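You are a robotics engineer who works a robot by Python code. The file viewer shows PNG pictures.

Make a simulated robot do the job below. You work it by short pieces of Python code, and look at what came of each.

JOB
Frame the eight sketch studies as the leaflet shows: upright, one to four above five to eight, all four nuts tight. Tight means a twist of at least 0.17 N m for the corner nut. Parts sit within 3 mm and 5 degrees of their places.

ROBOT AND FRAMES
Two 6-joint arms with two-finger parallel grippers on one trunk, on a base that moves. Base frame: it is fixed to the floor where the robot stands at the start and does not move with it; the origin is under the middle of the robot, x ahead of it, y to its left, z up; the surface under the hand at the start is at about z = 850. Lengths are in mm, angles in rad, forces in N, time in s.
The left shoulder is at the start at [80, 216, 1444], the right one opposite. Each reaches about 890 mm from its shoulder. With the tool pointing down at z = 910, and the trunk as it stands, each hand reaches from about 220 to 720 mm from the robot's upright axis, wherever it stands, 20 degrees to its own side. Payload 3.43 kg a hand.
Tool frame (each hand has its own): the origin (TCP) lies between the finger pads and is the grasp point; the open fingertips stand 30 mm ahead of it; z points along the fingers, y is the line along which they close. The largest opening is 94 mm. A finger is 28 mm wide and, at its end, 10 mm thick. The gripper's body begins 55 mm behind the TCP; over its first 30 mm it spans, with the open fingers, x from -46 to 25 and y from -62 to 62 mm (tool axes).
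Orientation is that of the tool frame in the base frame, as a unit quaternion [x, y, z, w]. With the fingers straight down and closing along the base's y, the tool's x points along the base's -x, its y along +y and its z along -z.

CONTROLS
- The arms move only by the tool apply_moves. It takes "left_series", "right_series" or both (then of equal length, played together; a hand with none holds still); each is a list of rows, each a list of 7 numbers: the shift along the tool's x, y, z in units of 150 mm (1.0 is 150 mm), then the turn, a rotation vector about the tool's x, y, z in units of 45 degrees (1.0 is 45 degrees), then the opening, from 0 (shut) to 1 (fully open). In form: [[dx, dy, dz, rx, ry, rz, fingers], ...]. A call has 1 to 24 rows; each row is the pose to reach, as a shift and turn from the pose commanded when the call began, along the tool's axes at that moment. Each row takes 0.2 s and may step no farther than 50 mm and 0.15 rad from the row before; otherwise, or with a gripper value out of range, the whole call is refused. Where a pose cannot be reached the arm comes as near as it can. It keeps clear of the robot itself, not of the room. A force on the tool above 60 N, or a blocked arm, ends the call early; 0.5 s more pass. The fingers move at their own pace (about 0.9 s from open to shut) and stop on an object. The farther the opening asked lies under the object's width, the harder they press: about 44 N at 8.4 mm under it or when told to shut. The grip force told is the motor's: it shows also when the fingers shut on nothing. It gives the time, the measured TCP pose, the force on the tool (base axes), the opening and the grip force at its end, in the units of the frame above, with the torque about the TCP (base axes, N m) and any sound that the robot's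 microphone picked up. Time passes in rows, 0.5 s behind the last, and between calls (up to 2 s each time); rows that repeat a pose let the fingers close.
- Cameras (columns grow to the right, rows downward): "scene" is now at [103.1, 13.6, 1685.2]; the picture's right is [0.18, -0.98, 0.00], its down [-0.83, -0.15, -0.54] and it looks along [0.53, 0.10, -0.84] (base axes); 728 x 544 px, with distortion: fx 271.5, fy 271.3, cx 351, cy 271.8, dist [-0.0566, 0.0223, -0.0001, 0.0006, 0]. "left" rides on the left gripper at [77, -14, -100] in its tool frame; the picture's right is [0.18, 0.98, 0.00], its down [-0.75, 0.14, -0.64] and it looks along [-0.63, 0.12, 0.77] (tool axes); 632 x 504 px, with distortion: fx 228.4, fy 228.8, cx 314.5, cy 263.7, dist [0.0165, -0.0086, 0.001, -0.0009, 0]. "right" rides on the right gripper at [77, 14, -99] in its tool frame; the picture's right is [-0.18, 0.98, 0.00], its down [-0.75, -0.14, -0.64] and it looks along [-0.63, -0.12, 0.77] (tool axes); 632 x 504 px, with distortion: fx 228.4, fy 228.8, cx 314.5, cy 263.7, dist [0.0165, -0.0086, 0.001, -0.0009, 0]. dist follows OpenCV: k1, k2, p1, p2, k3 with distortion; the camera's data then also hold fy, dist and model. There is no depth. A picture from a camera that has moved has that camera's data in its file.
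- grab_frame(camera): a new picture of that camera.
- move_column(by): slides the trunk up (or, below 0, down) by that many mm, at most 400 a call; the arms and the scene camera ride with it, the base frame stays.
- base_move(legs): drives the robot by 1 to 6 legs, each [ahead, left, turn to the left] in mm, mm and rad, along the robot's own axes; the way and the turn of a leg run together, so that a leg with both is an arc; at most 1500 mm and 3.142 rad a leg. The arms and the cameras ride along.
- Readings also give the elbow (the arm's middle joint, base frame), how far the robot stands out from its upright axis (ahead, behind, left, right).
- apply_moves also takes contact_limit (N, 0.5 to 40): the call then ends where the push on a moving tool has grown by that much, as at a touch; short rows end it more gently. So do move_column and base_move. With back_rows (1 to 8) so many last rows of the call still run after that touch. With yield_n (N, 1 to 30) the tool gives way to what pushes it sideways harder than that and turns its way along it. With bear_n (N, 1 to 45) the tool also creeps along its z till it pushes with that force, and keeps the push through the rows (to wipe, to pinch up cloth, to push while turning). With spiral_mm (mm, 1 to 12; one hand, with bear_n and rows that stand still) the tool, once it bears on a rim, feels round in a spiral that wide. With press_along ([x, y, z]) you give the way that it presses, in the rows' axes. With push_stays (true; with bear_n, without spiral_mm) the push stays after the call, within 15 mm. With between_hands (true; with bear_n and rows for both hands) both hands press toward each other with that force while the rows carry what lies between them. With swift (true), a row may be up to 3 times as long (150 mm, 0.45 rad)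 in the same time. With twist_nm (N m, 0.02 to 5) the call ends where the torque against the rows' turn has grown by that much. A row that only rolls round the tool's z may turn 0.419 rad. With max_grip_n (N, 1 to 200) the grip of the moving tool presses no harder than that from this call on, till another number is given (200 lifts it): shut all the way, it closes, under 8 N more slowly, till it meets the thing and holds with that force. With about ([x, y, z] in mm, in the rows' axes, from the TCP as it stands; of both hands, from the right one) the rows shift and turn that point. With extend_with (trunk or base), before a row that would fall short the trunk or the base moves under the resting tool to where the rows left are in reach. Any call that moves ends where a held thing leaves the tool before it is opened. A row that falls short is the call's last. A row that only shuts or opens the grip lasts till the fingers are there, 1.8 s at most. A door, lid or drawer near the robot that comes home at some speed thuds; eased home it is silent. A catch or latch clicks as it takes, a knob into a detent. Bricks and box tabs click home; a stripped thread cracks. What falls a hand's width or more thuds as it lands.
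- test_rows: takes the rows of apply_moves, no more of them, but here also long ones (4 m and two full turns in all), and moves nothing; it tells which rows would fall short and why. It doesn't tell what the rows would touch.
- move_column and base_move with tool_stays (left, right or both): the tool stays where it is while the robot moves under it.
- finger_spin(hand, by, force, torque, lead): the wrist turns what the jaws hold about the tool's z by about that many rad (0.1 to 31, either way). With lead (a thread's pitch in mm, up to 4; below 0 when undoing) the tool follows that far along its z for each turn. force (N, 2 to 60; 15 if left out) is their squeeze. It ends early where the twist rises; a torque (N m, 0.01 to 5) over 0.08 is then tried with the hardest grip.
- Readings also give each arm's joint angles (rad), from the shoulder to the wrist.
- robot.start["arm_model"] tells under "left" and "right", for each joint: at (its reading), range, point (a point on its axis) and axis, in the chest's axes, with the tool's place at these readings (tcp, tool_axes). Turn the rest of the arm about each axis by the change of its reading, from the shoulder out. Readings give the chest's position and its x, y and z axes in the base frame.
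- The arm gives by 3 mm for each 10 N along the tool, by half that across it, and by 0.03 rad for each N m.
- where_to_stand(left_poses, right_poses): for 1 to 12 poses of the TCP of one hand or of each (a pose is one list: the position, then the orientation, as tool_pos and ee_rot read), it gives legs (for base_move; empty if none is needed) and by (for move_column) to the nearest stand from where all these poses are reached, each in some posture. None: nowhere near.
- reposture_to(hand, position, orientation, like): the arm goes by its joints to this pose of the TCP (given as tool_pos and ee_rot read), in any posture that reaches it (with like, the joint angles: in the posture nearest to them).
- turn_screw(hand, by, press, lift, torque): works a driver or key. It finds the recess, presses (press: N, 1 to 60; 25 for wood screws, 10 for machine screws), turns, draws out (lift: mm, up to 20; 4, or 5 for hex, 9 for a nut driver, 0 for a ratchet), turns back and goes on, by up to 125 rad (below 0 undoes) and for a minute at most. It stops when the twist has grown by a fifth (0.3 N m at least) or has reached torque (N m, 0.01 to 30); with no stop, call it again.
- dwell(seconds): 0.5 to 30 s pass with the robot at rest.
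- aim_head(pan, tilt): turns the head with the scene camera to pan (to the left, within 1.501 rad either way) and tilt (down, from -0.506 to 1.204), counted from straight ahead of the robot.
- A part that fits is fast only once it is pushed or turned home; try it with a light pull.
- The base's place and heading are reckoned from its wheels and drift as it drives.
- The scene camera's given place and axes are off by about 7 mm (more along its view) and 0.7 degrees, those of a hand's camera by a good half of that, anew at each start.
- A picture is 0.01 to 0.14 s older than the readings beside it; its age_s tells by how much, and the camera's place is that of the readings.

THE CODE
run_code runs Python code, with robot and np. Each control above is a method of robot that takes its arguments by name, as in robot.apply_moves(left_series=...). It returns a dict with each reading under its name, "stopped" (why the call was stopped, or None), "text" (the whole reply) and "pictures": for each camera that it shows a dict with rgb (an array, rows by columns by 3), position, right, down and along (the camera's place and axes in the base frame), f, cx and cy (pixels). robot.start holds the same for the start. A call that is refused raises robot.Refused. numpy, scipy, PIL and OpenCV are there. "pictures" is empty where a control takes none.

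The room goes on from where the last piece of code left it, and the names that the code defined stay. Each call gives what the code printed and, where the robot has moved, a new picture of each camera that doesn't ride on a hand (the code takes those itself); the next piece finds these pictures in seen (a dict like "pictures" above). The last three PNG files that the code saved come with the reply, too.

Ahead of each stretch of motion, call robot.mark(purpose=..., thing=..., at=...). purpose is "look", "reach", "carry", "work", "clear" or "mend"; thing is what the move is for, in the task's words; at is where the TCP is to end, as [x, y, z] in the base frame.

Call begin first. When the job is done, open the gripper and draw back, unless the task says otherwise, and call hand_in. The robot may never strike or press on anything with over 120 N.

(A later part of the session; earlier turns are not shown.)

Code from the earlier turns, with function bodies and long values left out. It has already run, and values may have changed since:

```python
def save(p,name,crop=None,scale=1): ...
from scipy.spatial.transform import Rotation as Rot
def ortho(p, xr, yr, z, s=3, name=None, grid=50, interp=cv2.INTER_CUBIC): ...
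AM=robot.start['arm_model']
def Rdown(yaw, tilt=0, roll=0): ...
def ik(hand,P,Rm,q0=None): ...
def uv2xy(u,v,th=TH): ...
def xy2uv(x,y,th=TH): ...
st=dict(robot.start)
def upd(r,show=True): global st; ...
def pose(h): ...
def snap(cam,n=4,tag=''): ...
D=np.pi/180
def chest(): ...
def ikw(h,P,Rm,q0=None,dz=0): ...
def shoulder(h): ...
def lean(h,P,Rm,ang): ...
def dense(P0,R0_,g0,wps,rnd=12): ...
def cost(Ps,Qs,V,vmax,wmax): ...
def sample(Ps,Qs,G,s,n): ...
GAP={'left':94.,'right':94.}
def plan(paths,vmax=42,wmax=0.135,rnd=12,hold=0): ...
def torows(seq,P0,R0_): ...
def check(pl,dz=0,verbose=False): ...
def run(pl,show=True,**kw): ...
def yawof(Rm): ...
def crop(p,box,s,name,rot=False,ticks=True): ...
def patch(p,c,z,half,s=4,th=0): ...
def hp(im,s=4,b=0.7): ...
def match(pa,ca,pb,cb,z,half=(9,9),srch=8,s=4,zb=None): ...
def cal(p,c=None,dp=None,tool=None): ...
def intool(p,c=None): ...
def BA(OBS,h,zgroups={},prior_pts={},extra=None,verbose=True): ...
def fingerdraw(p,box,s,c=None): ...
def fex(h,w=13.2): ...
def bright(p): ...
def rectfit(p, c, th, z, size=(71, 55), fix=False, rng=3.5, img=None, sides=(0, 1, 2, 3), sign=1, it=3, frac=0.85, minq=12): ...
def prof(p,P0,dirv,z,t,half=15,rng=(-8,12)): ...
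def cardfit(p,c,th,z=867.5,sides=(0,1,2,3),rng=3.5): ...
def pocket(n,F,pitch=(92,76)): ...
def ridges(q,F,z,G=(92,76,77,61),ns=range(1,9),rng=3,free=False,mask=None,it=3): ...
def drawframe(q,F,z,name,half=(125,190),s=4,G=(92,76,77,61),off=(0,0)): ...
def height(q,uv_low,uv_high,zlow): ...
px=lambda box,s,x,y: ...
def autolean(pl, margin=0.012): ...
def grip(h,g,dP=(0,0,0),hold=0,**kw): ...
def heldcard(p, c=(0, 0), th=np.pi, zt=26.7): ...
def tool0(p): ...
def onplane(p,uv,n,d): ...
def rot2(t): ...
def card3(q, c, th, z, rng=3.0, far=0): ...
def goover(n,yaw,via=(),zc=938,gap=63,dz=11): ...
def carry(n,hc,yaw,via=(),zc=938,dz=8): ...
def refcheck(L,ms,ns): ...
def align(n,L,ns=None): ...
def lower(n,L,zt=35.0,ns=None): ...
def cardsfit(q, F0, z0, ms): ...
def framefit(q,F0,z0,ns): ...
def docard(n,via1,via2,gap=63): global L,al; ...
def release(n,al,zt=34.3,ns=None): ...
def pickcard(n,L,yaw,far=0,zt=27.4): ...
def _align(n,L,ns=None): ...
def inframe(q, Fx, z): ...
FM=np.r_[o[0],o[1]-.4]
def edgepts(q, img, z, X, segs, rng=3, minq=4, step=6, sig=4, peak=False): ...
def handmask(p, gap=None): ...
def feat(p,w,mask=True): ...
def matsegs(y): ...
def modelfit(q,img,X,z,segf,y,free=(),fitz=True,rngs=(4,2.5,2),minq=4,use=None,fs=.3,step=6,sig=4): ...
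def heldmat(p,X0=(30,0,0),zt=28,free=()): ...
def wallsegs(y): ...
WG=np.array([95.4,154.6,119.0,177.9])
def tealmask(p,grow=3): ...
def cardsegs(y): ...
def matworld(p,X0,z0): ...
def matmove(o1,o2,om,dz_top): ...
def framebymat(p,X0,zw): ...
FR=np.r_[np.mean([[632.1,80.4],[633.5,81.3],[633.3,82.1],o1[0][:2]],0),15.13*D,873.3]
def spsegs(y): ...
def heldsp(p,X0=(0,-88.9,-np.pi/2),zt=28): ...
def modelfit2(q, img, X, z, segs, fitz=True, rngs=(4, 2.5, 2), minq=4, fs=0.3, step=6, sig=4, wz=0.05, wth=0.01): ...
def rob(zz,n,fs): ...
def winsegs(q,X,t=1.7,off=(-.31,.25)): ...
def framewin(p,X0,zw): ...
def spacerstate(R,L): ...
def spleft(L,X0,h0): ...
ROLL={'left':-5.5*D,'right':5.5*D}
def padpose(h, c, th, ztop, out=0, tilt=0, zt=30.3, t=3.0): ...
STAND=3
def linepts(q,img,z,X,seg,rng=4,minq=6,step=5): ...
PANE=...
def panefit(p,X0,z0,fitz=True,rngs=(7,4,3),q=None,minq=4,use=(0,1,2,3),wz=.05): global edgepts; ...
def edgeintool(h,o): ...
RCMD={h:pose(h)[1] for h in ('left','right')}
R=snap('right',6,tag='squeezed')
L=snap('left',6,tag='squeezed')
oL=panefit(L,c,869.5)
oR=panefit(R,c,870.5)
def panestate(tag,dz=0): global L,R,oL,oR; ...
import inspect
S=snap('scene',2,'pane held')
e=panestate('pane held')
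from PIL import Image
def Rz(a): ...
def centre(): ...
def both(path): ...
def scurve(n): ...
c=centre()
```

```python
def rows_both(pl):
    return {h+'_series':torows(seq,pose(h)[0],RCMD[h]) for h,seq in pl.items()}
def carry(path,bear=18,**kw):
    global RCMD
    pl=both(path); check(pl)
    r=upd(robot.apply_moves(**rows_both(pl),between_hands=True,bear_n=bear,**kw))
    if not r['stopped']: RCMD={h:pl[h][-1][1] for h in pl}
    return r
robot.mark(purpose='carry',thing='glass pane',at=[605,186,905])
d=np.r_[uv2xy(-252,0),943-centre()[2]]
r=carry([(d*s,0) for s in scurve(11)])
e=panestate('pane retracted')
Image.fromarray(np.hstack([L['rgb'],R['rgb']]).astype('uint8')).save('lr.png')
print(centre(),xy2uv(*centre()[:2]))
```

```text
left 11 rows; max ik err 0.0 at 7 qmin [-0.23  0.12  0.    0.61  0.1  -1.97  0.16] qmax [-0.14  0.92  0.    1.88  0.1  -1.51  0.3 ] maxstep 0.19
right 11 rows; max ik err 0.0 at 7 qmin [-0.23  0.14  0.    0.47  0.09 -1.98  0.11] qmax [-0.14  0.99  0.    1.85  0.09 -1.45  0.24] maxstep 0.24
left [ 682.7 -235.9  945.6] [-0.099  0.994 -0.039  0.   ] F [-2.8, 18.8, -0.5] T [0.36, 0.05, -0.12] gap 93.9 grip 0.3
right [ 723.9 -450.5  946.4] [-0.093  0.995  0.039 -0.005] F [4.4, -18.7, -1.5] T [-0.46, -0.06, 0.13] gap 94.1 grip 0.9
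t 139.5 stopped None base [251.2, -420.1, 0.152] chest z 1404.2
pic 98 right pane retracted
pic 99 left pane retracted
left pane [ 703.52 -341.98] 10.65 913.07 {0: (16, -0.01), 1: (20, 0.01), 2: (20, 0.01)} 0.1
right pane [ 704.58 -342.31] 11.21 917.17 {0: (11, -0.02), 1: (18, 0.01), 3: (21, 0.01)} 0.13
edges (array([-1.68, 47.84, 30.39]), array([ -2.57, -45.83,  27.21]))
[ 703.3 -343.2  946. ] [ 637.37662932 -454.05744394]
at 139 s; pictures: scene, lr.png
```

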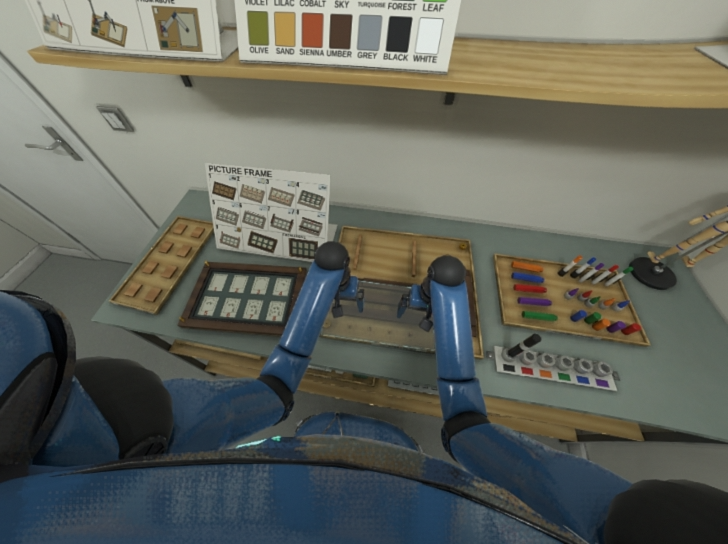

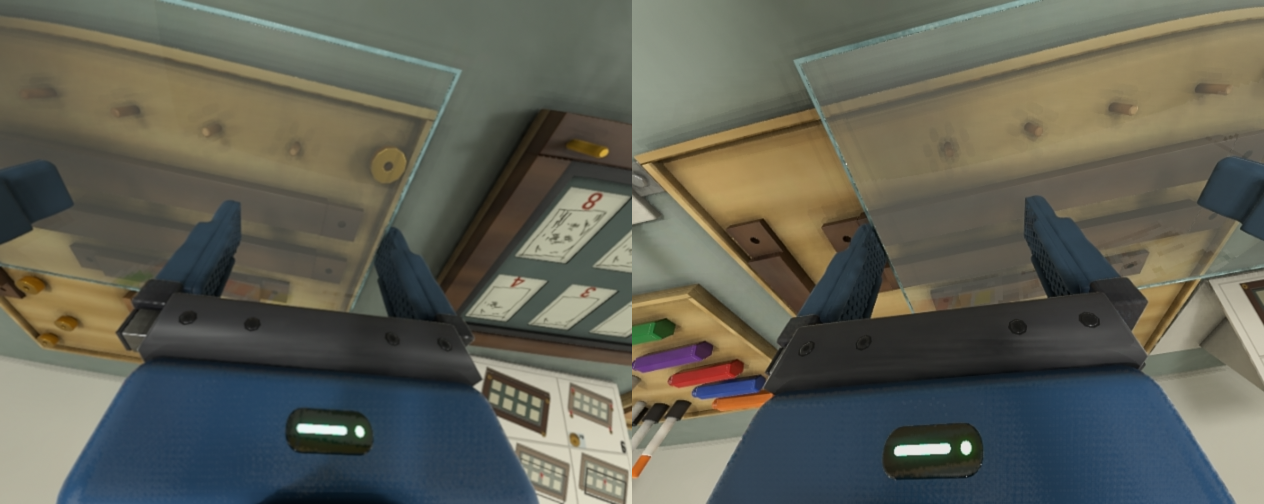

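```python
robot.mark(purpose='carry',thing='glass pane',at=[605,186,905])
r=upd(robot.base_move(legs=[[-4,300,0]]))
STAND=4
print(xy2uv(*st['robot x, y, heading'][:2]))
e=panestate('after drive')
Image.fromarray(np.hstack([L['rgb'],R['rgb']]).astype('uint8')).save('lr.png')
print(centre(),xy2uv(*centre()[:2]))
```

```text
left [627.8  68.6 945.7] [-0.099  0.994 -0.038 -0.001] F [-3.8, 17.7, -0.6] T [0.48, 0.1, -0.13] gap 93.9 grip 0.3
right [ 668.9 -146.1  944.7] [-0.093  0.995  0.039 -0.007] F [4.1, -18.9, -0.8] T [-0.45, -0.09, 0.11] gap 94.1 grip 0.6
t 141.9 stopped None base [197.6, -112.8, 0.164] chest z 1403.6
[ 176.38860408 -143.72425109]
pic 100 right after drive
pic 101 left after drive
left pane [648.06 -37.35] 10.46 912.71 {0: (16, 0.0), 1: (18, -0.03), 2: (20, -0.03)} 0.15
right pane [649.37 -37.98] 11.24 915.62 {0: (11, -0.01), 1: (17, -0.05), 3: (20, 0.02)} 0.09
edges (array([-1.74, 48.04, 30.94]), array([ -2.55, -45.86,  27.03]))
[648.35 -38.75 945.2 ] [ 633.17956286 -144.71671007]
at 142 s; pictures: scene, lr.png
```

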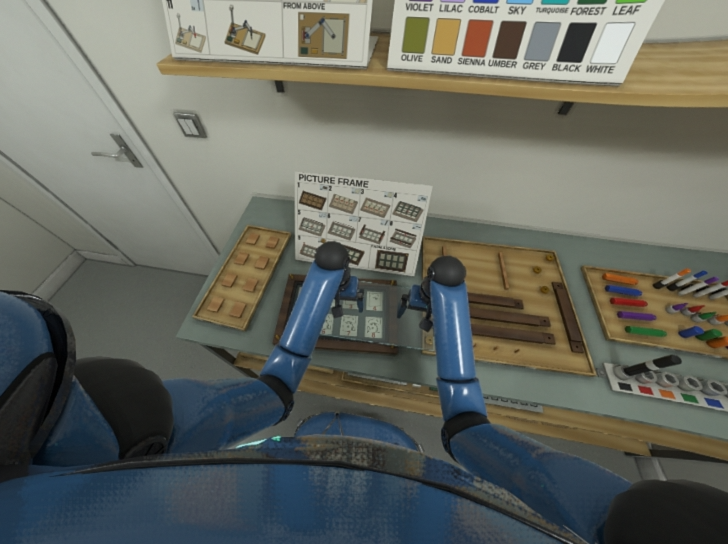

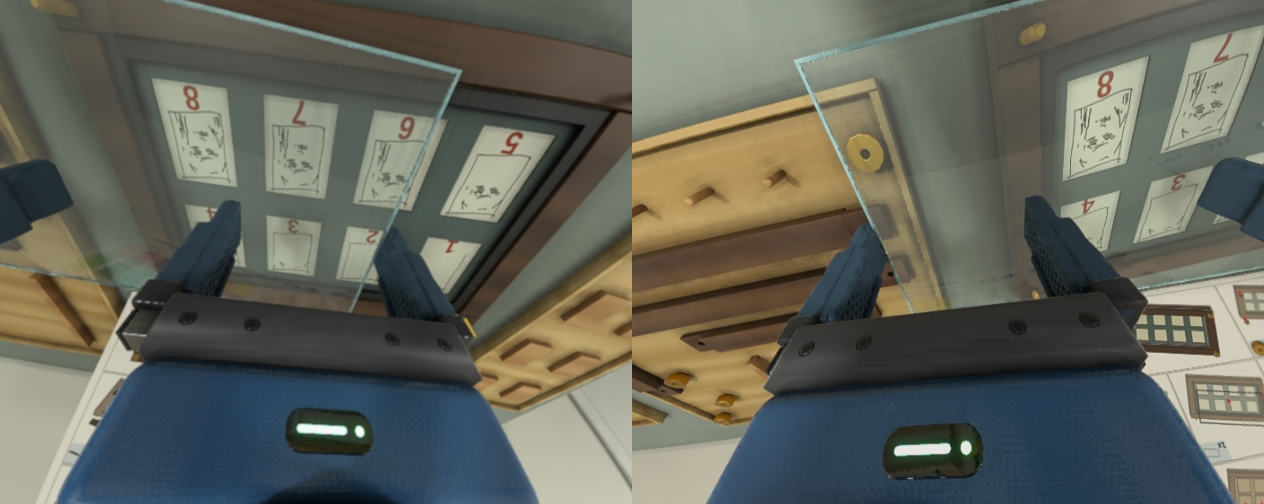

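```python
print(st['chest axes'])
print(PANE, WG)
a=ortho(cal(L),(480,800),(-140,300),862,s=2,grid=50); b=ortho(cal(R),(480,800),(-140,300),863,s=2,grid=50)
Image.fromarray(np.vstack([a,b])).save('o.png')
for p,F in ((L,np.r_[FM[:3]]),(R,FR[:3])):
    for dx in (-6,0,6):
        for dy in (-6,0,6):
            try: framewin(p,F+[dx,dy,0],872)
            except Exception as ex: print(ex)
```

```text
[[0.987, 0.1608, -0.0004], [-0.1608, 0.987, 0.0021], [0.0008, -0.002, 1.0]]
[((-93.5, -150), (-93.5, 150), (-1, 0), 0), ((93.5, -150), (93.5, 150), (1, 0), 0), ((-90, 153.45), (90, 153.45), (0, 1), 0), ((-90, -153.45), (90, -153.45), (0, -1), 0)] [ 95.4 154.6 119.  177.9]
frame by windows [627.71  76.38] 15.27 873.32 13 0.41
frame by windows [625.48  84.12] 15.2 873.2 22 0.23
frame by windows [631.47  85.75] 15.19 873.26 30 0.25
frame by windows [633.54  77.99] 15.22 873.45 20 0.28
frame by windows [631.47  85.75] 15.19 873.26 30 0.25
frame by windows [631.47  85.75] 15.19 873.26 30 0.25
frame by windows [633.54  77.99] 15.22 873.45 20 0.28
frame by windows [631.48  85.74] 15.19 873.27 30 0.25
frame by windows [639.44  87.88] 15.12 873.23 18 0.2
frame by windows [629.38  74.55] 14.98 874.72 7 0.35
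frame by windows [626.76  81.12] 15.15 875.6 11 0.22
frame by windows [632.39  83.19] 15.26 874.91 17 0.26
frame by windows [634.59  76.14] 15.11 874.56 13 0.32
frame by windows [632.39  83.19] 15.26 874.91 17 0.26
frame by windows [632.39  83.18] 15.26 874.92 17 0.26
frame by windows [634.59  76.14] 15.11 874.56 13 0.32
frame by windows [634.6   76.14] 15.1 874.55 13 0.33
frame by windows [632.39  83.18] 15.26 874.92 17 0.27
at 142 s; pictures: o.png
```

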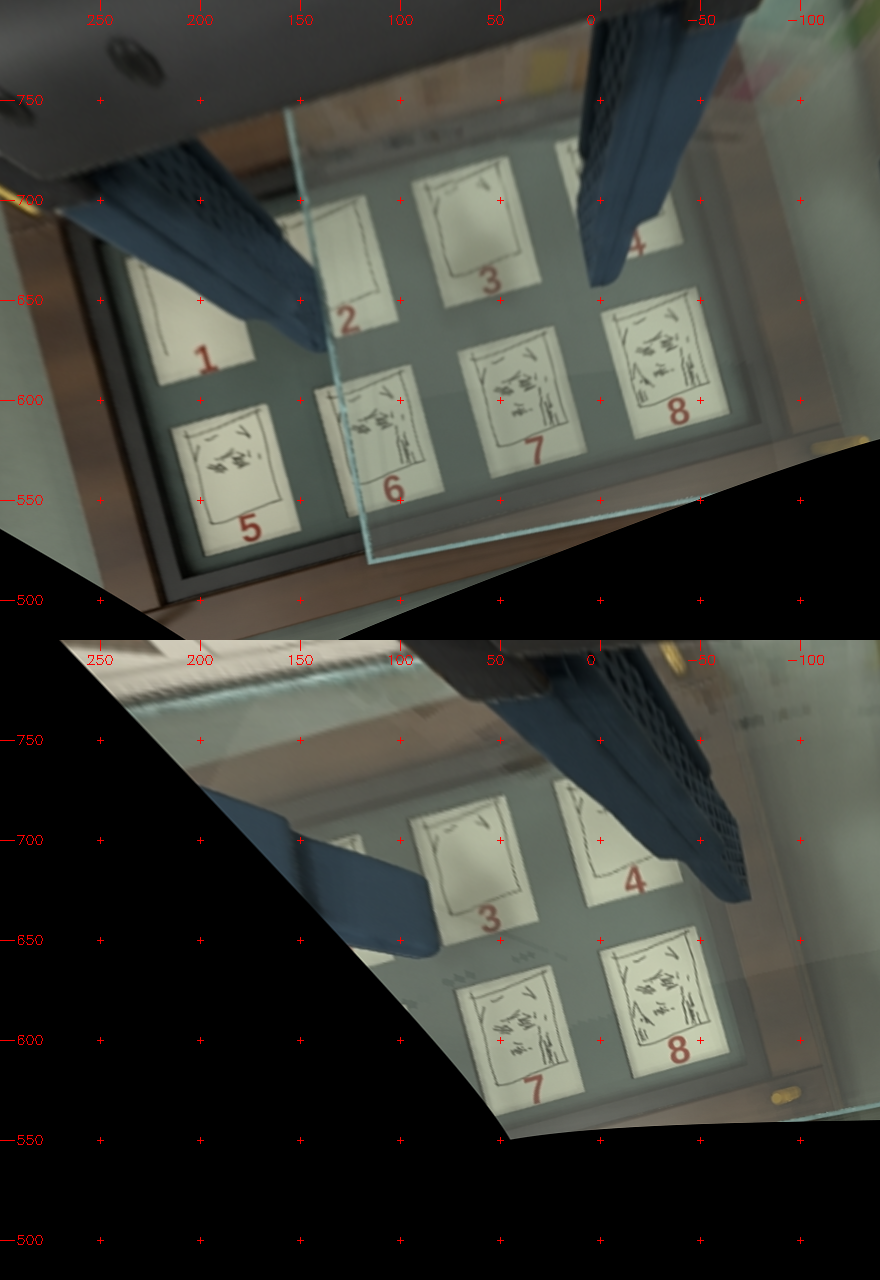

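```python
FL4=np.array([631.47,85.75,15.19*D,873.26]); FR4=np.array([632.39,83.19,15.26*D,874.91])
pc=np.array([648.7,-37.6]); c=centre(); dth=(15.22-10.85)*D
tgt=np.array([631.9,84.4]); dxy=tgt-(c[:2]+rot2(dth)@(pc-c[:2])); print(dxy)
s=scurve(7); path=[(np.r_[dxy*k,-9*k],dth*k) for k in s]+[(np.r_[dxy,z],dth) for z in (-17,-25,-28)]
robot.mark(purpose='carry',thing='glass pane',at=[604,189,906])
r=carry(path)
e=panestate('hover')
Image.fromarray(np.hstack([L['rgb'],R['rgb']]).astype('uint8')).save('lr.png')
XL=framewin(L,FL4[:3],FL4[3]); XR=framewin(R,FR4[:3],FR4[3])
```

```text
[-16.71135597 121.97667436]
left 10 rows; max ik err 0.0 at 6 qmin [-0.2   0.06  0.    1.87  0.11 -1.99  0.04] qmax [ 0.1   0.12  0.    1.92  0.11 -1.93  0.28] maxstep 0.07
right 10 rows; max ik err 0.0 at 6 qmin [-0.5   0.15  0.    1.59  0.08 -1.98  0.26] qmax [-0.25  0.29  0.    1.85  0.09 -1.83  0.42] maxstep 0.06
left [605.8 175.1 917.9] [-0.137  0.989 -0.047  0.004] F [-0.9, -0.5, 0.3] T [0.0, 0.02, 0.01] gap 93.8 grip 0.1
right [653.9  -3.3 918.8] [-0.131  0.99   0.046 -0.007] F [-0.3, 0.2, 0.0] T [-0.03, -0.02, -0.01] gap 93.8 grip 0.1
t 144.4 stopped None base [197.6, -112.4, 0.164] chest z 1403.7
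pic 102 right hover
pic 103 left hover
left pane [632.52  86.62] 14.85 891.55 {0: (18, 0.01), 1: (13, 0.04)} 0.05
right pane [631.43  86.33] 14.95 892.06 {0: (13, -0.02), 1: (13, 0.03)} 0.06
edges (array([-4.26, 63.36, 21.96]), array([ -1.33, -63.43,  22.44]))
frame by windows [631.39  86.98] 15.36 872.41 28 0.25
frame by windows [630.51  85.57] 15.31 873.88 29 0.2
at 144 s; pictures: scene, lr.png
```

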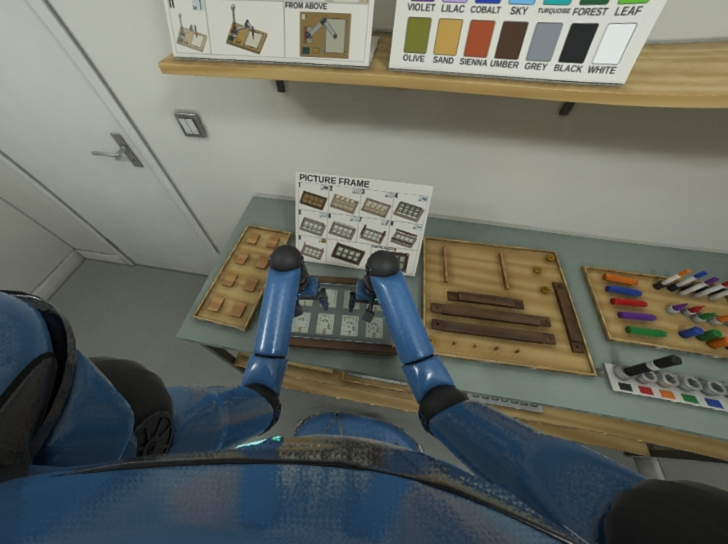

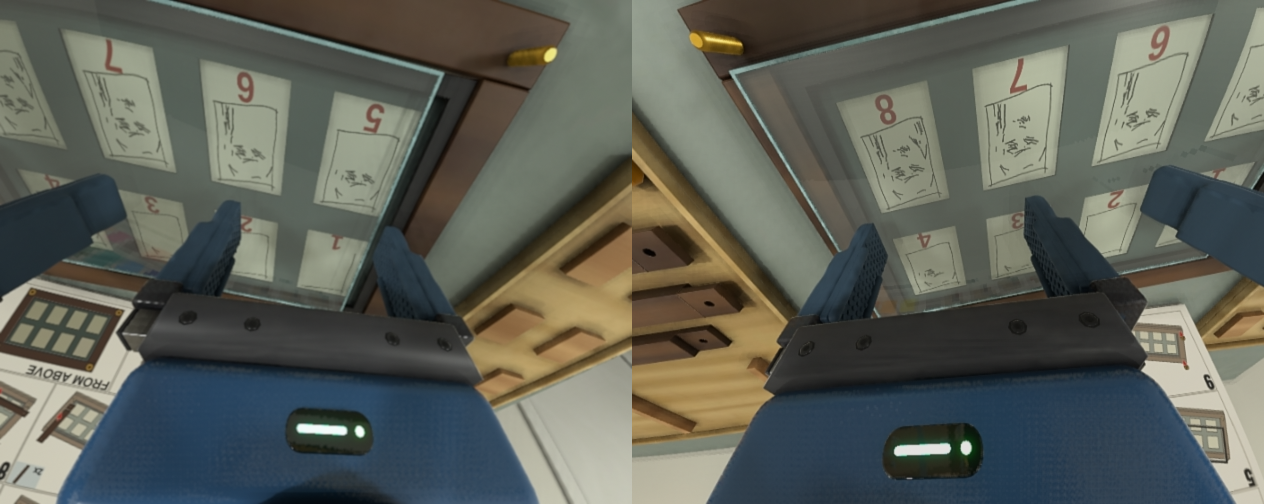

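```python
print(r['text'])
qL=inframe(cal(L),XL[0],XL[1]-10.8); qR=inframe(cal(R),XR[0],XR[1]-10.8)
a=ortho(qL,(-130,130),(-200,200),871.8,s=3,grid=50); b=ortho(qR,(-130,130),(-200,200),871.8,s=3,grid=50)
Image.fromarray(np.vstack([a,b])).save('o.png')
S=snap('scene',4,'pane slipped'); crop(S,(260,250,420,370),7,'s.png')
```

```text
time: 144.4
left_tool_pos: [605.8, 175.1, 917.9]
left_ee_rot: [-0.137, 0.989, -0.047, 0.004]
left_wrist_force: [-0.9, -0.5, 0.3]
left_ft_torque: [0.0, 0.02, 0.01]
left_finger_gap: 93.8
left_grip_force: 0.1
left_joint angles: [0.056, 0.063, 0.0, 1.869, 0.101, -1.93, 0.093]
left_elbow: [299.0, 125.1, 1045.2]
right_tool_pos: [653.9, -3.3, 918.8]
right_ee_rot: [-0.131, 0.99, 0.046, -0.007]
right_wrist_force: [-0.3, 0.2, 0.0]
right_ft_torque: [-0.03, -0.02, -0.01]
right_finger_gap: 93.8
right_grip_force: 0.1
right_joint angles: [-0.529, 0.293, 0.0, 1.569, 0.089, -1.826, 0.452]
right_elbow: [417.3, -223.5, 1068.6]
left joints allow a turn about the tool's z of: [2.967, -2.793]
right joints allow a turn about the tool's z of: [2.443, -3.316]
trunk travel left (down, up): [-735.0, 105.0]
robot x, y, heading: [197.6, -112.4, 0.164]
stands out: [526.0, 334.0, 355.0, 364.0]
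chest position: [196.6, -111.5, 1403.7]
chest axes: [[0.9869, 0.1611, -0.0002], [-0.1611, 0.9869, 0.0], [0.0002, 0.0001, 1.0]]
head pan, tilt: [0.185, 1.002]
stops so far: 1
pic 104 scene pane slipped
at 144 s; pictures: o.png, s.png
```

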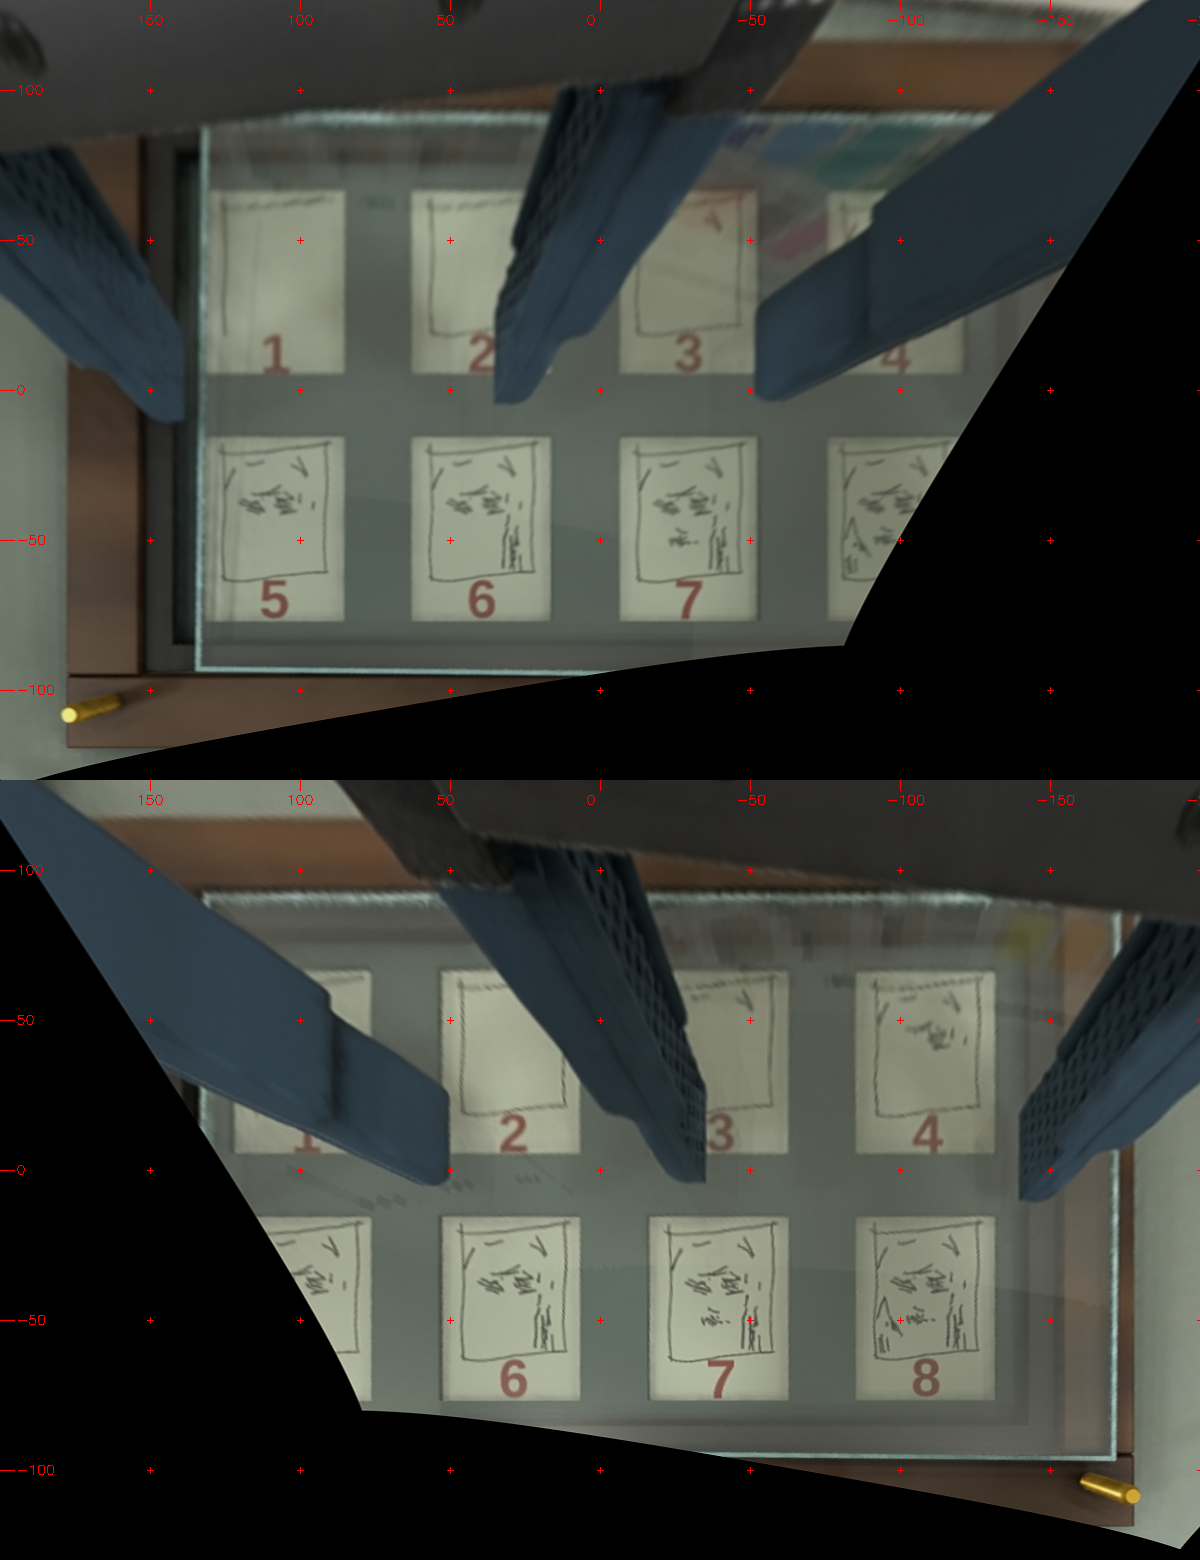

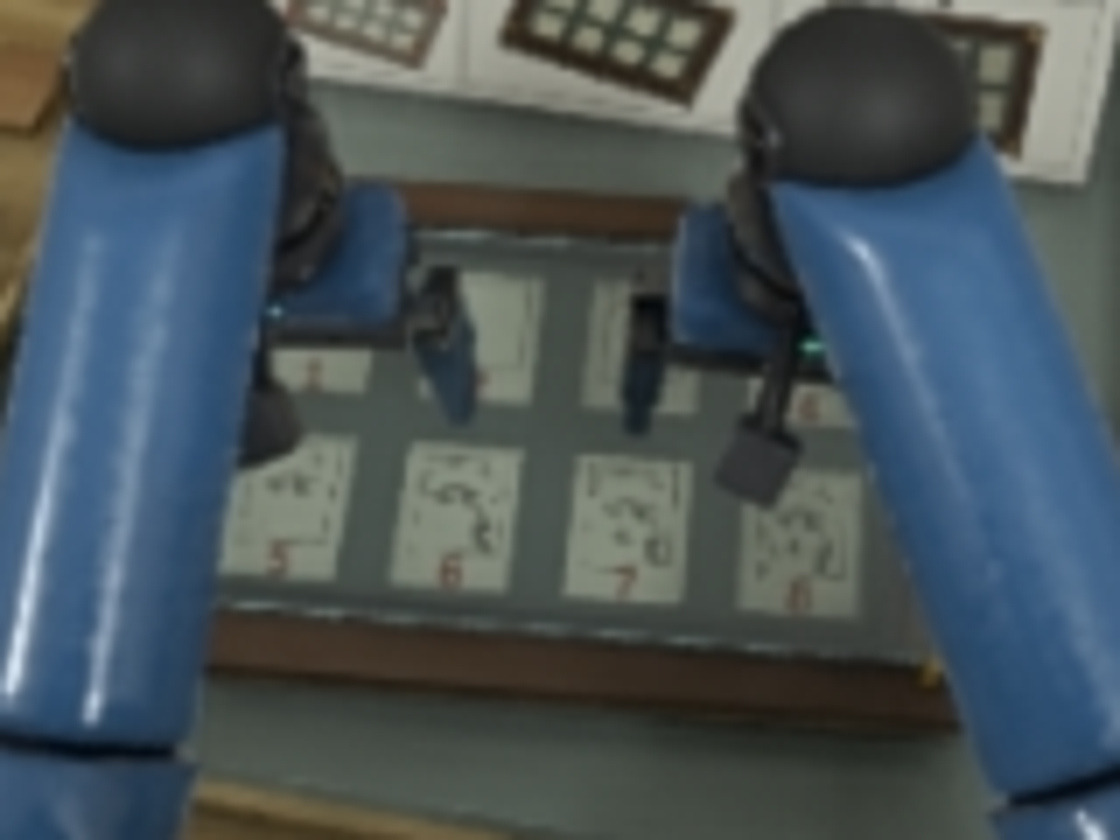

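```python
a=ortho(qR,(-125,20),(-195,-95),873.3,s=7,grid=10); b=ortho(qL,(-125,20),(95,195),870.3,s=7,grid=10)
Image.fromarray(np.hstack([b,a])).save('o.png')
def paneedges(qL,qR,X0,zl,zr):
    # raw edge points in frame axes; the pane's mid-height goes from zl (left end) to zr (right end)
    out=[]
    for q,p in ((qL,L),(qR,R)):
        img=feat(p,(-.6,.3,.7))
        for k,sg in enumerate(PANE):
            p0,p1=np.array(sg[0],float),np.array(sg[1],float); n=int(np.linalg.norm(p1-p0)/20); res=[]
            for j in range(n):
                a0=p0+(p1-p0)*j/n; a1=p0+(p1-p0)*(j+1)/n; z=zr+(zl-zr)*((a0[1]+a1[1])/2+153.45)/306.9
                pts=linepts(q,img,z,X0,(a0,a1,sg[2]),4,4,5)
                if len(pts)>=3: res.append(np.median([e[1] for e in pts],0))
            if res: print(p['cam'],k,np.round(res,1).tolist()); out+=[(p['cam'],k,x) for x in res]
    return out
pe=paneedges(qL,qR,np.array([-1,-18.5,-.4*D]),870.1,873.5)
print(qL['position'],qR['position'])
```

```text
left 0 [[-93.7, 62.1], [-93.5, 82.1], [-93.3, 102.1], [-93.1, 122.1]]
left 1 [[89.2, -119.1], [89.4, -99.1], [89.8, -79.1]]
left 2 [[-79.9, 134.5], [-59.9, 134.3], [-39.9, 133.9], [-22.4, 133.8], [40.1, 132.8], [60.1, 132.7]]
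right 0 [[-95.6, -157.8], [-95.4, -137.8], [-95.3, -117.8], [-95.1, -97.8]]
right 1 [[92.1, 80.9], [92.5, 100.8], [92.6, 120.9]]
right 3 [[-82.1, -170.1], [-62.1, -170.2], [-42.1, -170.4], [-22.1, -170.5]]
[ -81.4731679    87.45142131 1018.87876801] [ -77.64996867  -88.15456266 1015.29269636]
at 144 s; pictures: o.png
```

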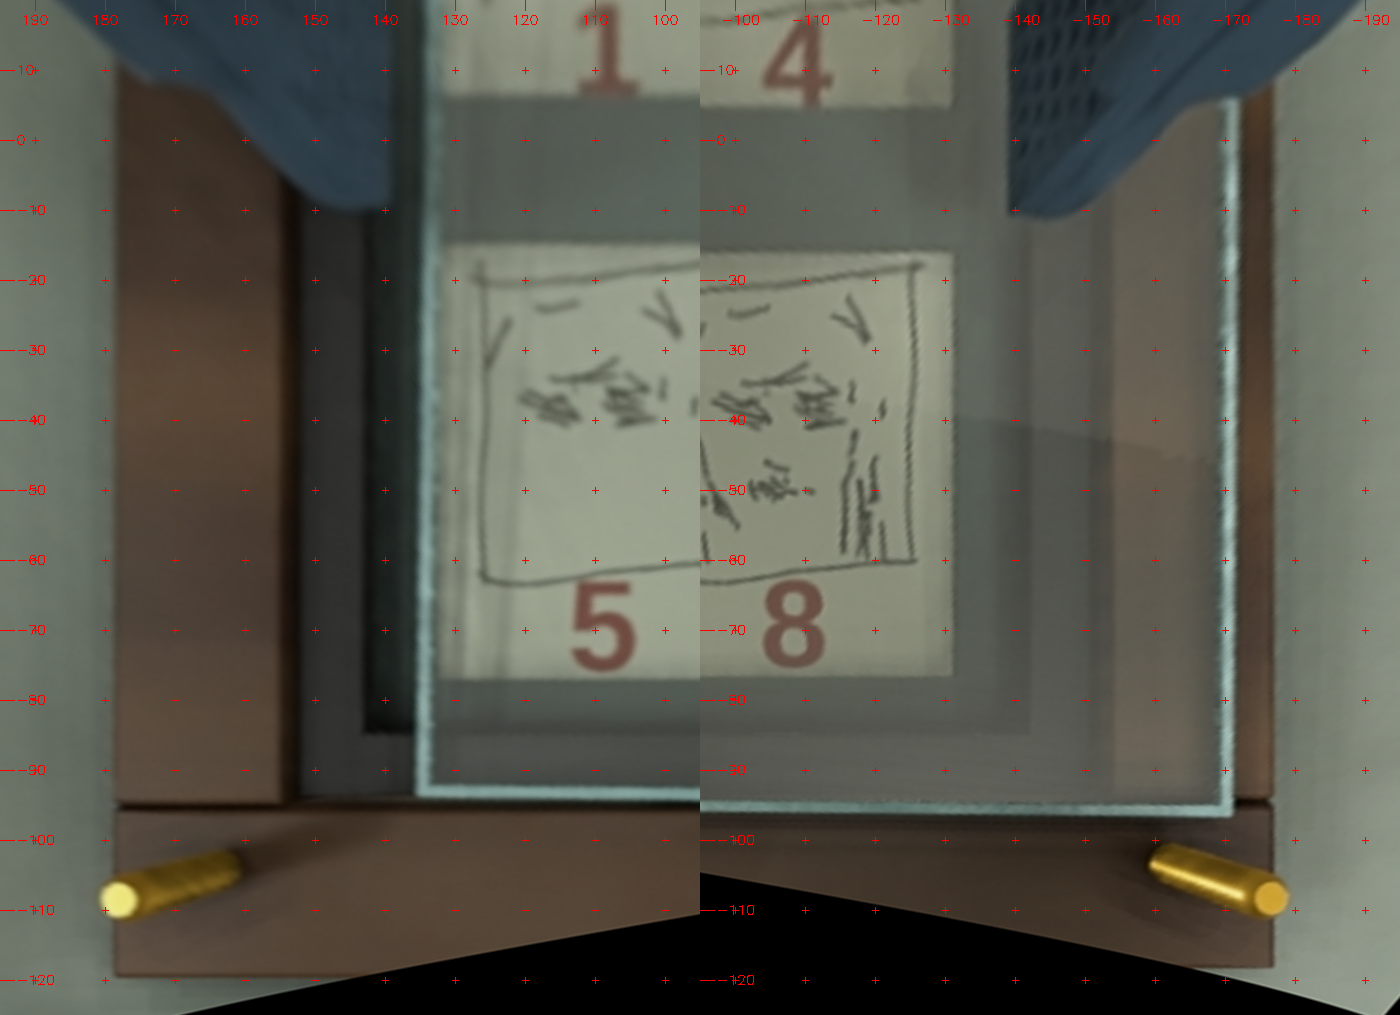

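```python
def f2w(X,a,b): return np.array(X[:2])+rot2(X[2])@[a,b]
def tippose(X,a,b,z,roll=-3.5*D*np.sign(ROLL['left']),pt=(0,-47,32.6)):
    Rm=Rdown(X[2],0,roll); return np.r_[f2w(X,a,b),z]-Rm@np.array(pt,float),Rm
print(ROLL)
XRf=XR[0]; zw=XR[1]
P1,R1=tippose(XRf,-1.5,-175,zw+7); P2,_=tippose(XRf,-1.5,-174.5,zw+0.3)
print(P1,P2,R1[:,2],pose('right')[1][:,2],pose('right')[0])
robot.mark(purpose='mend',thing='glass pane',at=P2.round().tolist())
pl=plan({'right':[(P1,R1,94)]},vmax=20); check(pl); run(pl,show=False)
pl={'right':[(P1+(P2-P1)*k,R1,94) for k in (.5,.85,1,1)]}
r=run(pl,contact_limit=2)
R=snap('right',4,tag='behind pane edge');L=snap('left',4,tag='behind pane edge')
XR=framewin(R,XR[0],XR[1]); qR=inframe(cal(R),XR[0],XR[1]-10.8)
P,Rm=pose('right'); tip=P+Rm@[0,-47,32.6]; print('tip',rot2(-XR[0][2])@(tip[:2]-XR[0][:2]),tip[2]-XR[1])
crop(R,(100,120,330,330),5,'r.png')
```

```text
{'left': -0.09599310885968812, 'right': 0.09599310885968812}
[663.41730579 -40.28757803 916.2929019 ] [663.28527211 -39.80532591 909.5929019 ] [-0.01612093  0.05888158 -0.9981348 ] [-0.02592688  0.08929726 -0.99566751] [653.9  -3.3 918.8]
right 4 rows; max ik err 0.0 at 3 qmin [-0.52  0.25  0.    1.58  0.06 -1.85  0.38] qmax [-0.47  0.28  0.    1.62  0.08 -1.83  0.44] maxstep 0.02
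left [605.5 175.3 918.3] [-0.137  0.989 -0.047  0.004] F [0.2, 0.2, 0.4] T [0.04, 0.01, -0.01] gap 93.8 grip 0.1
right [664.3 -39.2 909.8] [-0.13   0.991  0.029 -0.004] F [0.2, -0.6, -1.0] T [0.02, 0.0, -0.01] gap 93.8 grip 0.1
t 146.6 stopped None base [197.6, -112.4, 0.164] chest z 1403.7
pic 105 right behind pane edge
pic 106 left behind pane edge
frame by windows [632.3   84.75] 15.22 874.15 24 0.21
tip [  -1.88199644 -173.0161919 ] 0.3536512704671395
at 147 s; pictures: scene, r.png
```

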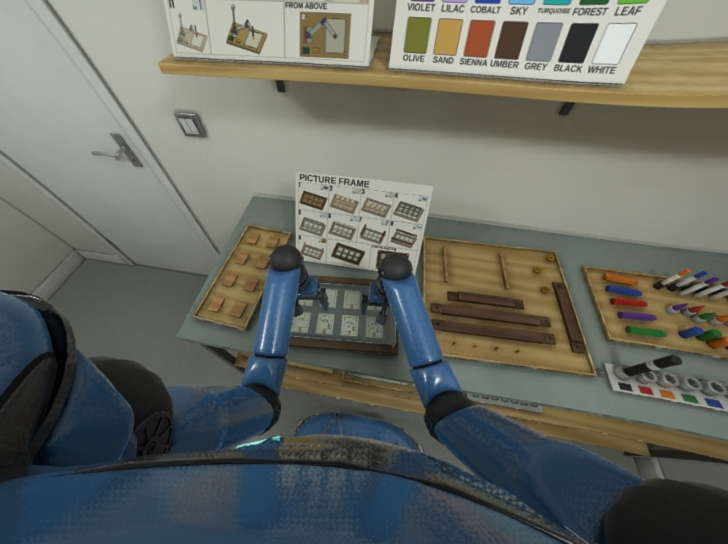

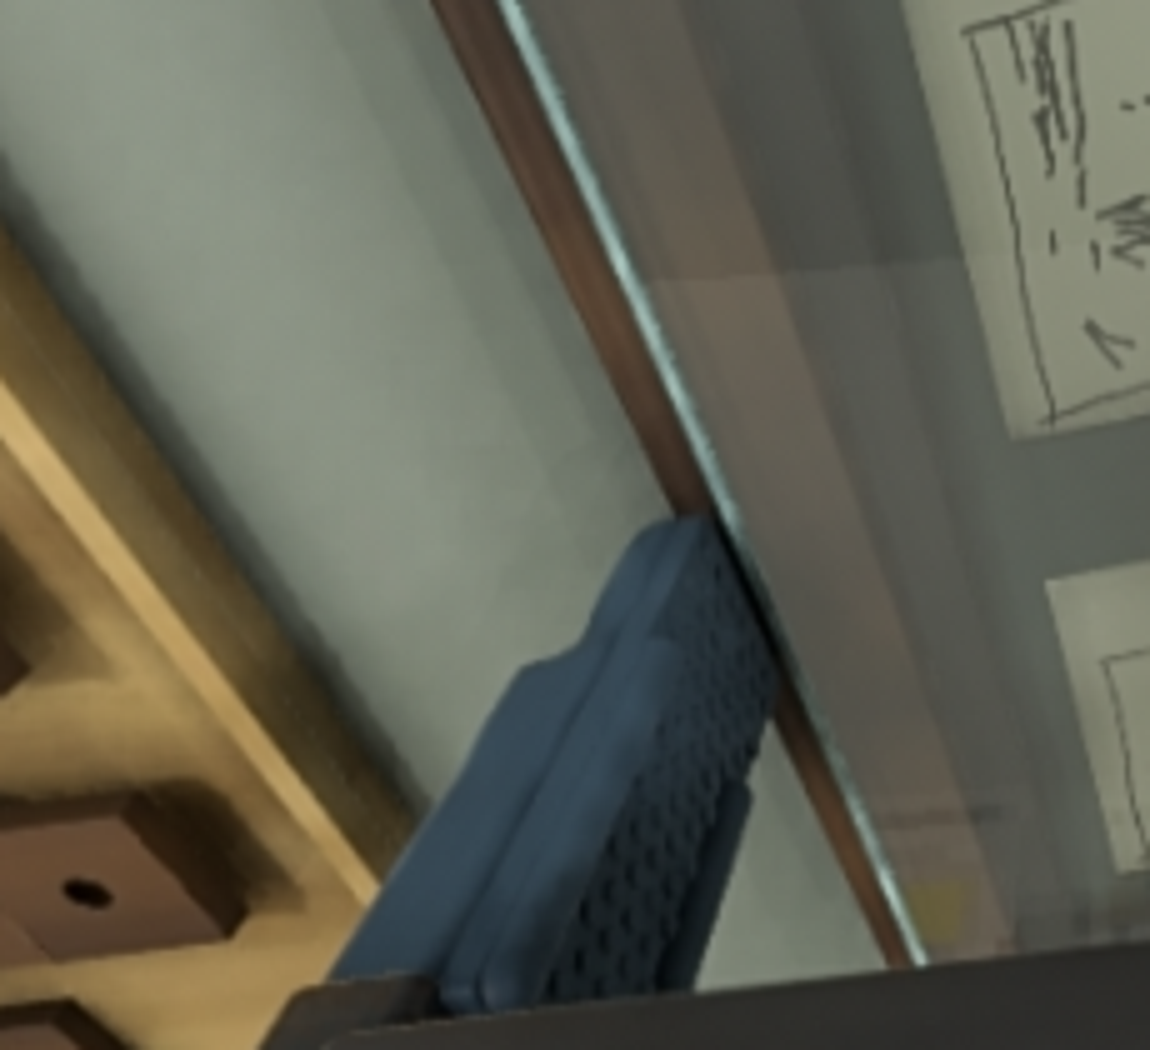

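```python
P,Rm=pose('right')
r=run({'right':[(P+[0,0,-z],Rm,94) for z in (.5,1,1.5,2,2,2)]},contact_limit=1.3)
P,Rm=pose('right'); tip=P+Rm@[0,-47,32.6]; print('tip',rot2(-XR[0][2])@(tip[:2]-XR[0][:2]),tip[2]-XR[1])
```

```text
left [605.4 175.3 918.3] [-0.137  0.989 -0.047  0.004] F [-0.5, 0.2, 0.6] T [0.01, 0.0, -0.02] gap 93.8 grip 0.0
right [663.  -39.1 908.4] [-0.131  0.991  0.028 -0.004] F [-0.1, 0.4, 1.3] T [-0.03, 0.0, -0.04] gap 93.8 grip 0.1
t 147.8 stopped stopped in row 4 (right hand): the force on the tool changed by as much as was asked; the commanded pose now lies on the row's line, as far along as the tool got base [197.6, -112.4, 0.164] chest z 1403.7
tip [  -3.02796244 -172.64891393] -0.9567411321922918
at 148 s; pictures: scene
```

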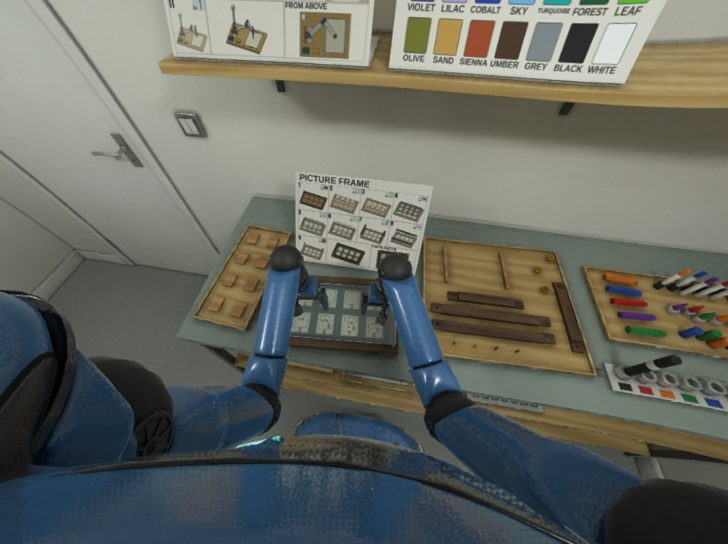

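```python
P,Rm=pose('right'); M=rot2(XR[0][2])
path=[P+np.r_[M@[a,b],z] for a,b,z in ((0,.7,.9),(.2,3.5,.9),(.9,8,.9),(1.6,12.5,.9),(2.1,16.5,.9),(2.3,18.8,.9),(2.3,19.5,.9))]
robot.mark(purpose='mend',thing='glass pane',at=path[-1].round().tolist())
r=run({'right':[(p,Rm,94) for p in path]},contact_limit=4)
R=snap('right',4,tag='pane pushed');L=snap('left',4,tag='pane pushed')
XL=framewin(L,XL[0],XL[1]); XR=framewin(R,XR[0],XR[1])
qL=inframe(cal(L),XL[0],XL[1]-10.8); qR=inframe(cal(R),XR[0],XR[1]-10.8)
P,Rm=pose('right'); tip=P+Rm@[0,-47,32.6]; print('tip',rot2(-XR[0][2])@(tip[:2]-XR[0][:2]),tip[2]-XR[1])
a=ortho(qL,(-130,130),(-200,200),871.8,s=3,grid=50); b=ortho(qR,(-130,130),(-200,200),871.8,s=3,grid=50)
Image.fromarray(np.vstack([a,b])).save('o.png')
a=ortho(qR,(-125,20),(-195,-95),871.8,s=7,grid=10); b=ortho(qL,(-125,20),(95,195),871.8,s=7,grid=10)
Image.fromarray(np.hstack([b,a])).save('o2.png')
```

```text
left [605.5 175.3 918.3] [-0.137  0.989 -0.047  0.004] F [0.4, -0.1, 0.0] T [0.0, 0.01, 0.02] gap 93.8 grip 0.1
right [660.6 -18.9 909.2] [-0.13   0.991  0.029 -0.004] F [0.5, -0.4, 0.1] T [-0.02, -0.02, -0.01] gap 93.8 grip 0.3
t 149.6 stopped None base [197.6, -112.4, 0.164] chest z 1403.7
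pic 107 right pane pushed
pic 108 left pane pushed
frame by windows [631.3  87. ] 15.32 872.32 28 0.23
frame by windows [632.19  85.88] 15.17 874.49 25 0.21
tip [  -0.19060721 -153.5698438 ] -0.5898824108774079
at 150 s; pictures: scene, o.png, o2.png
```

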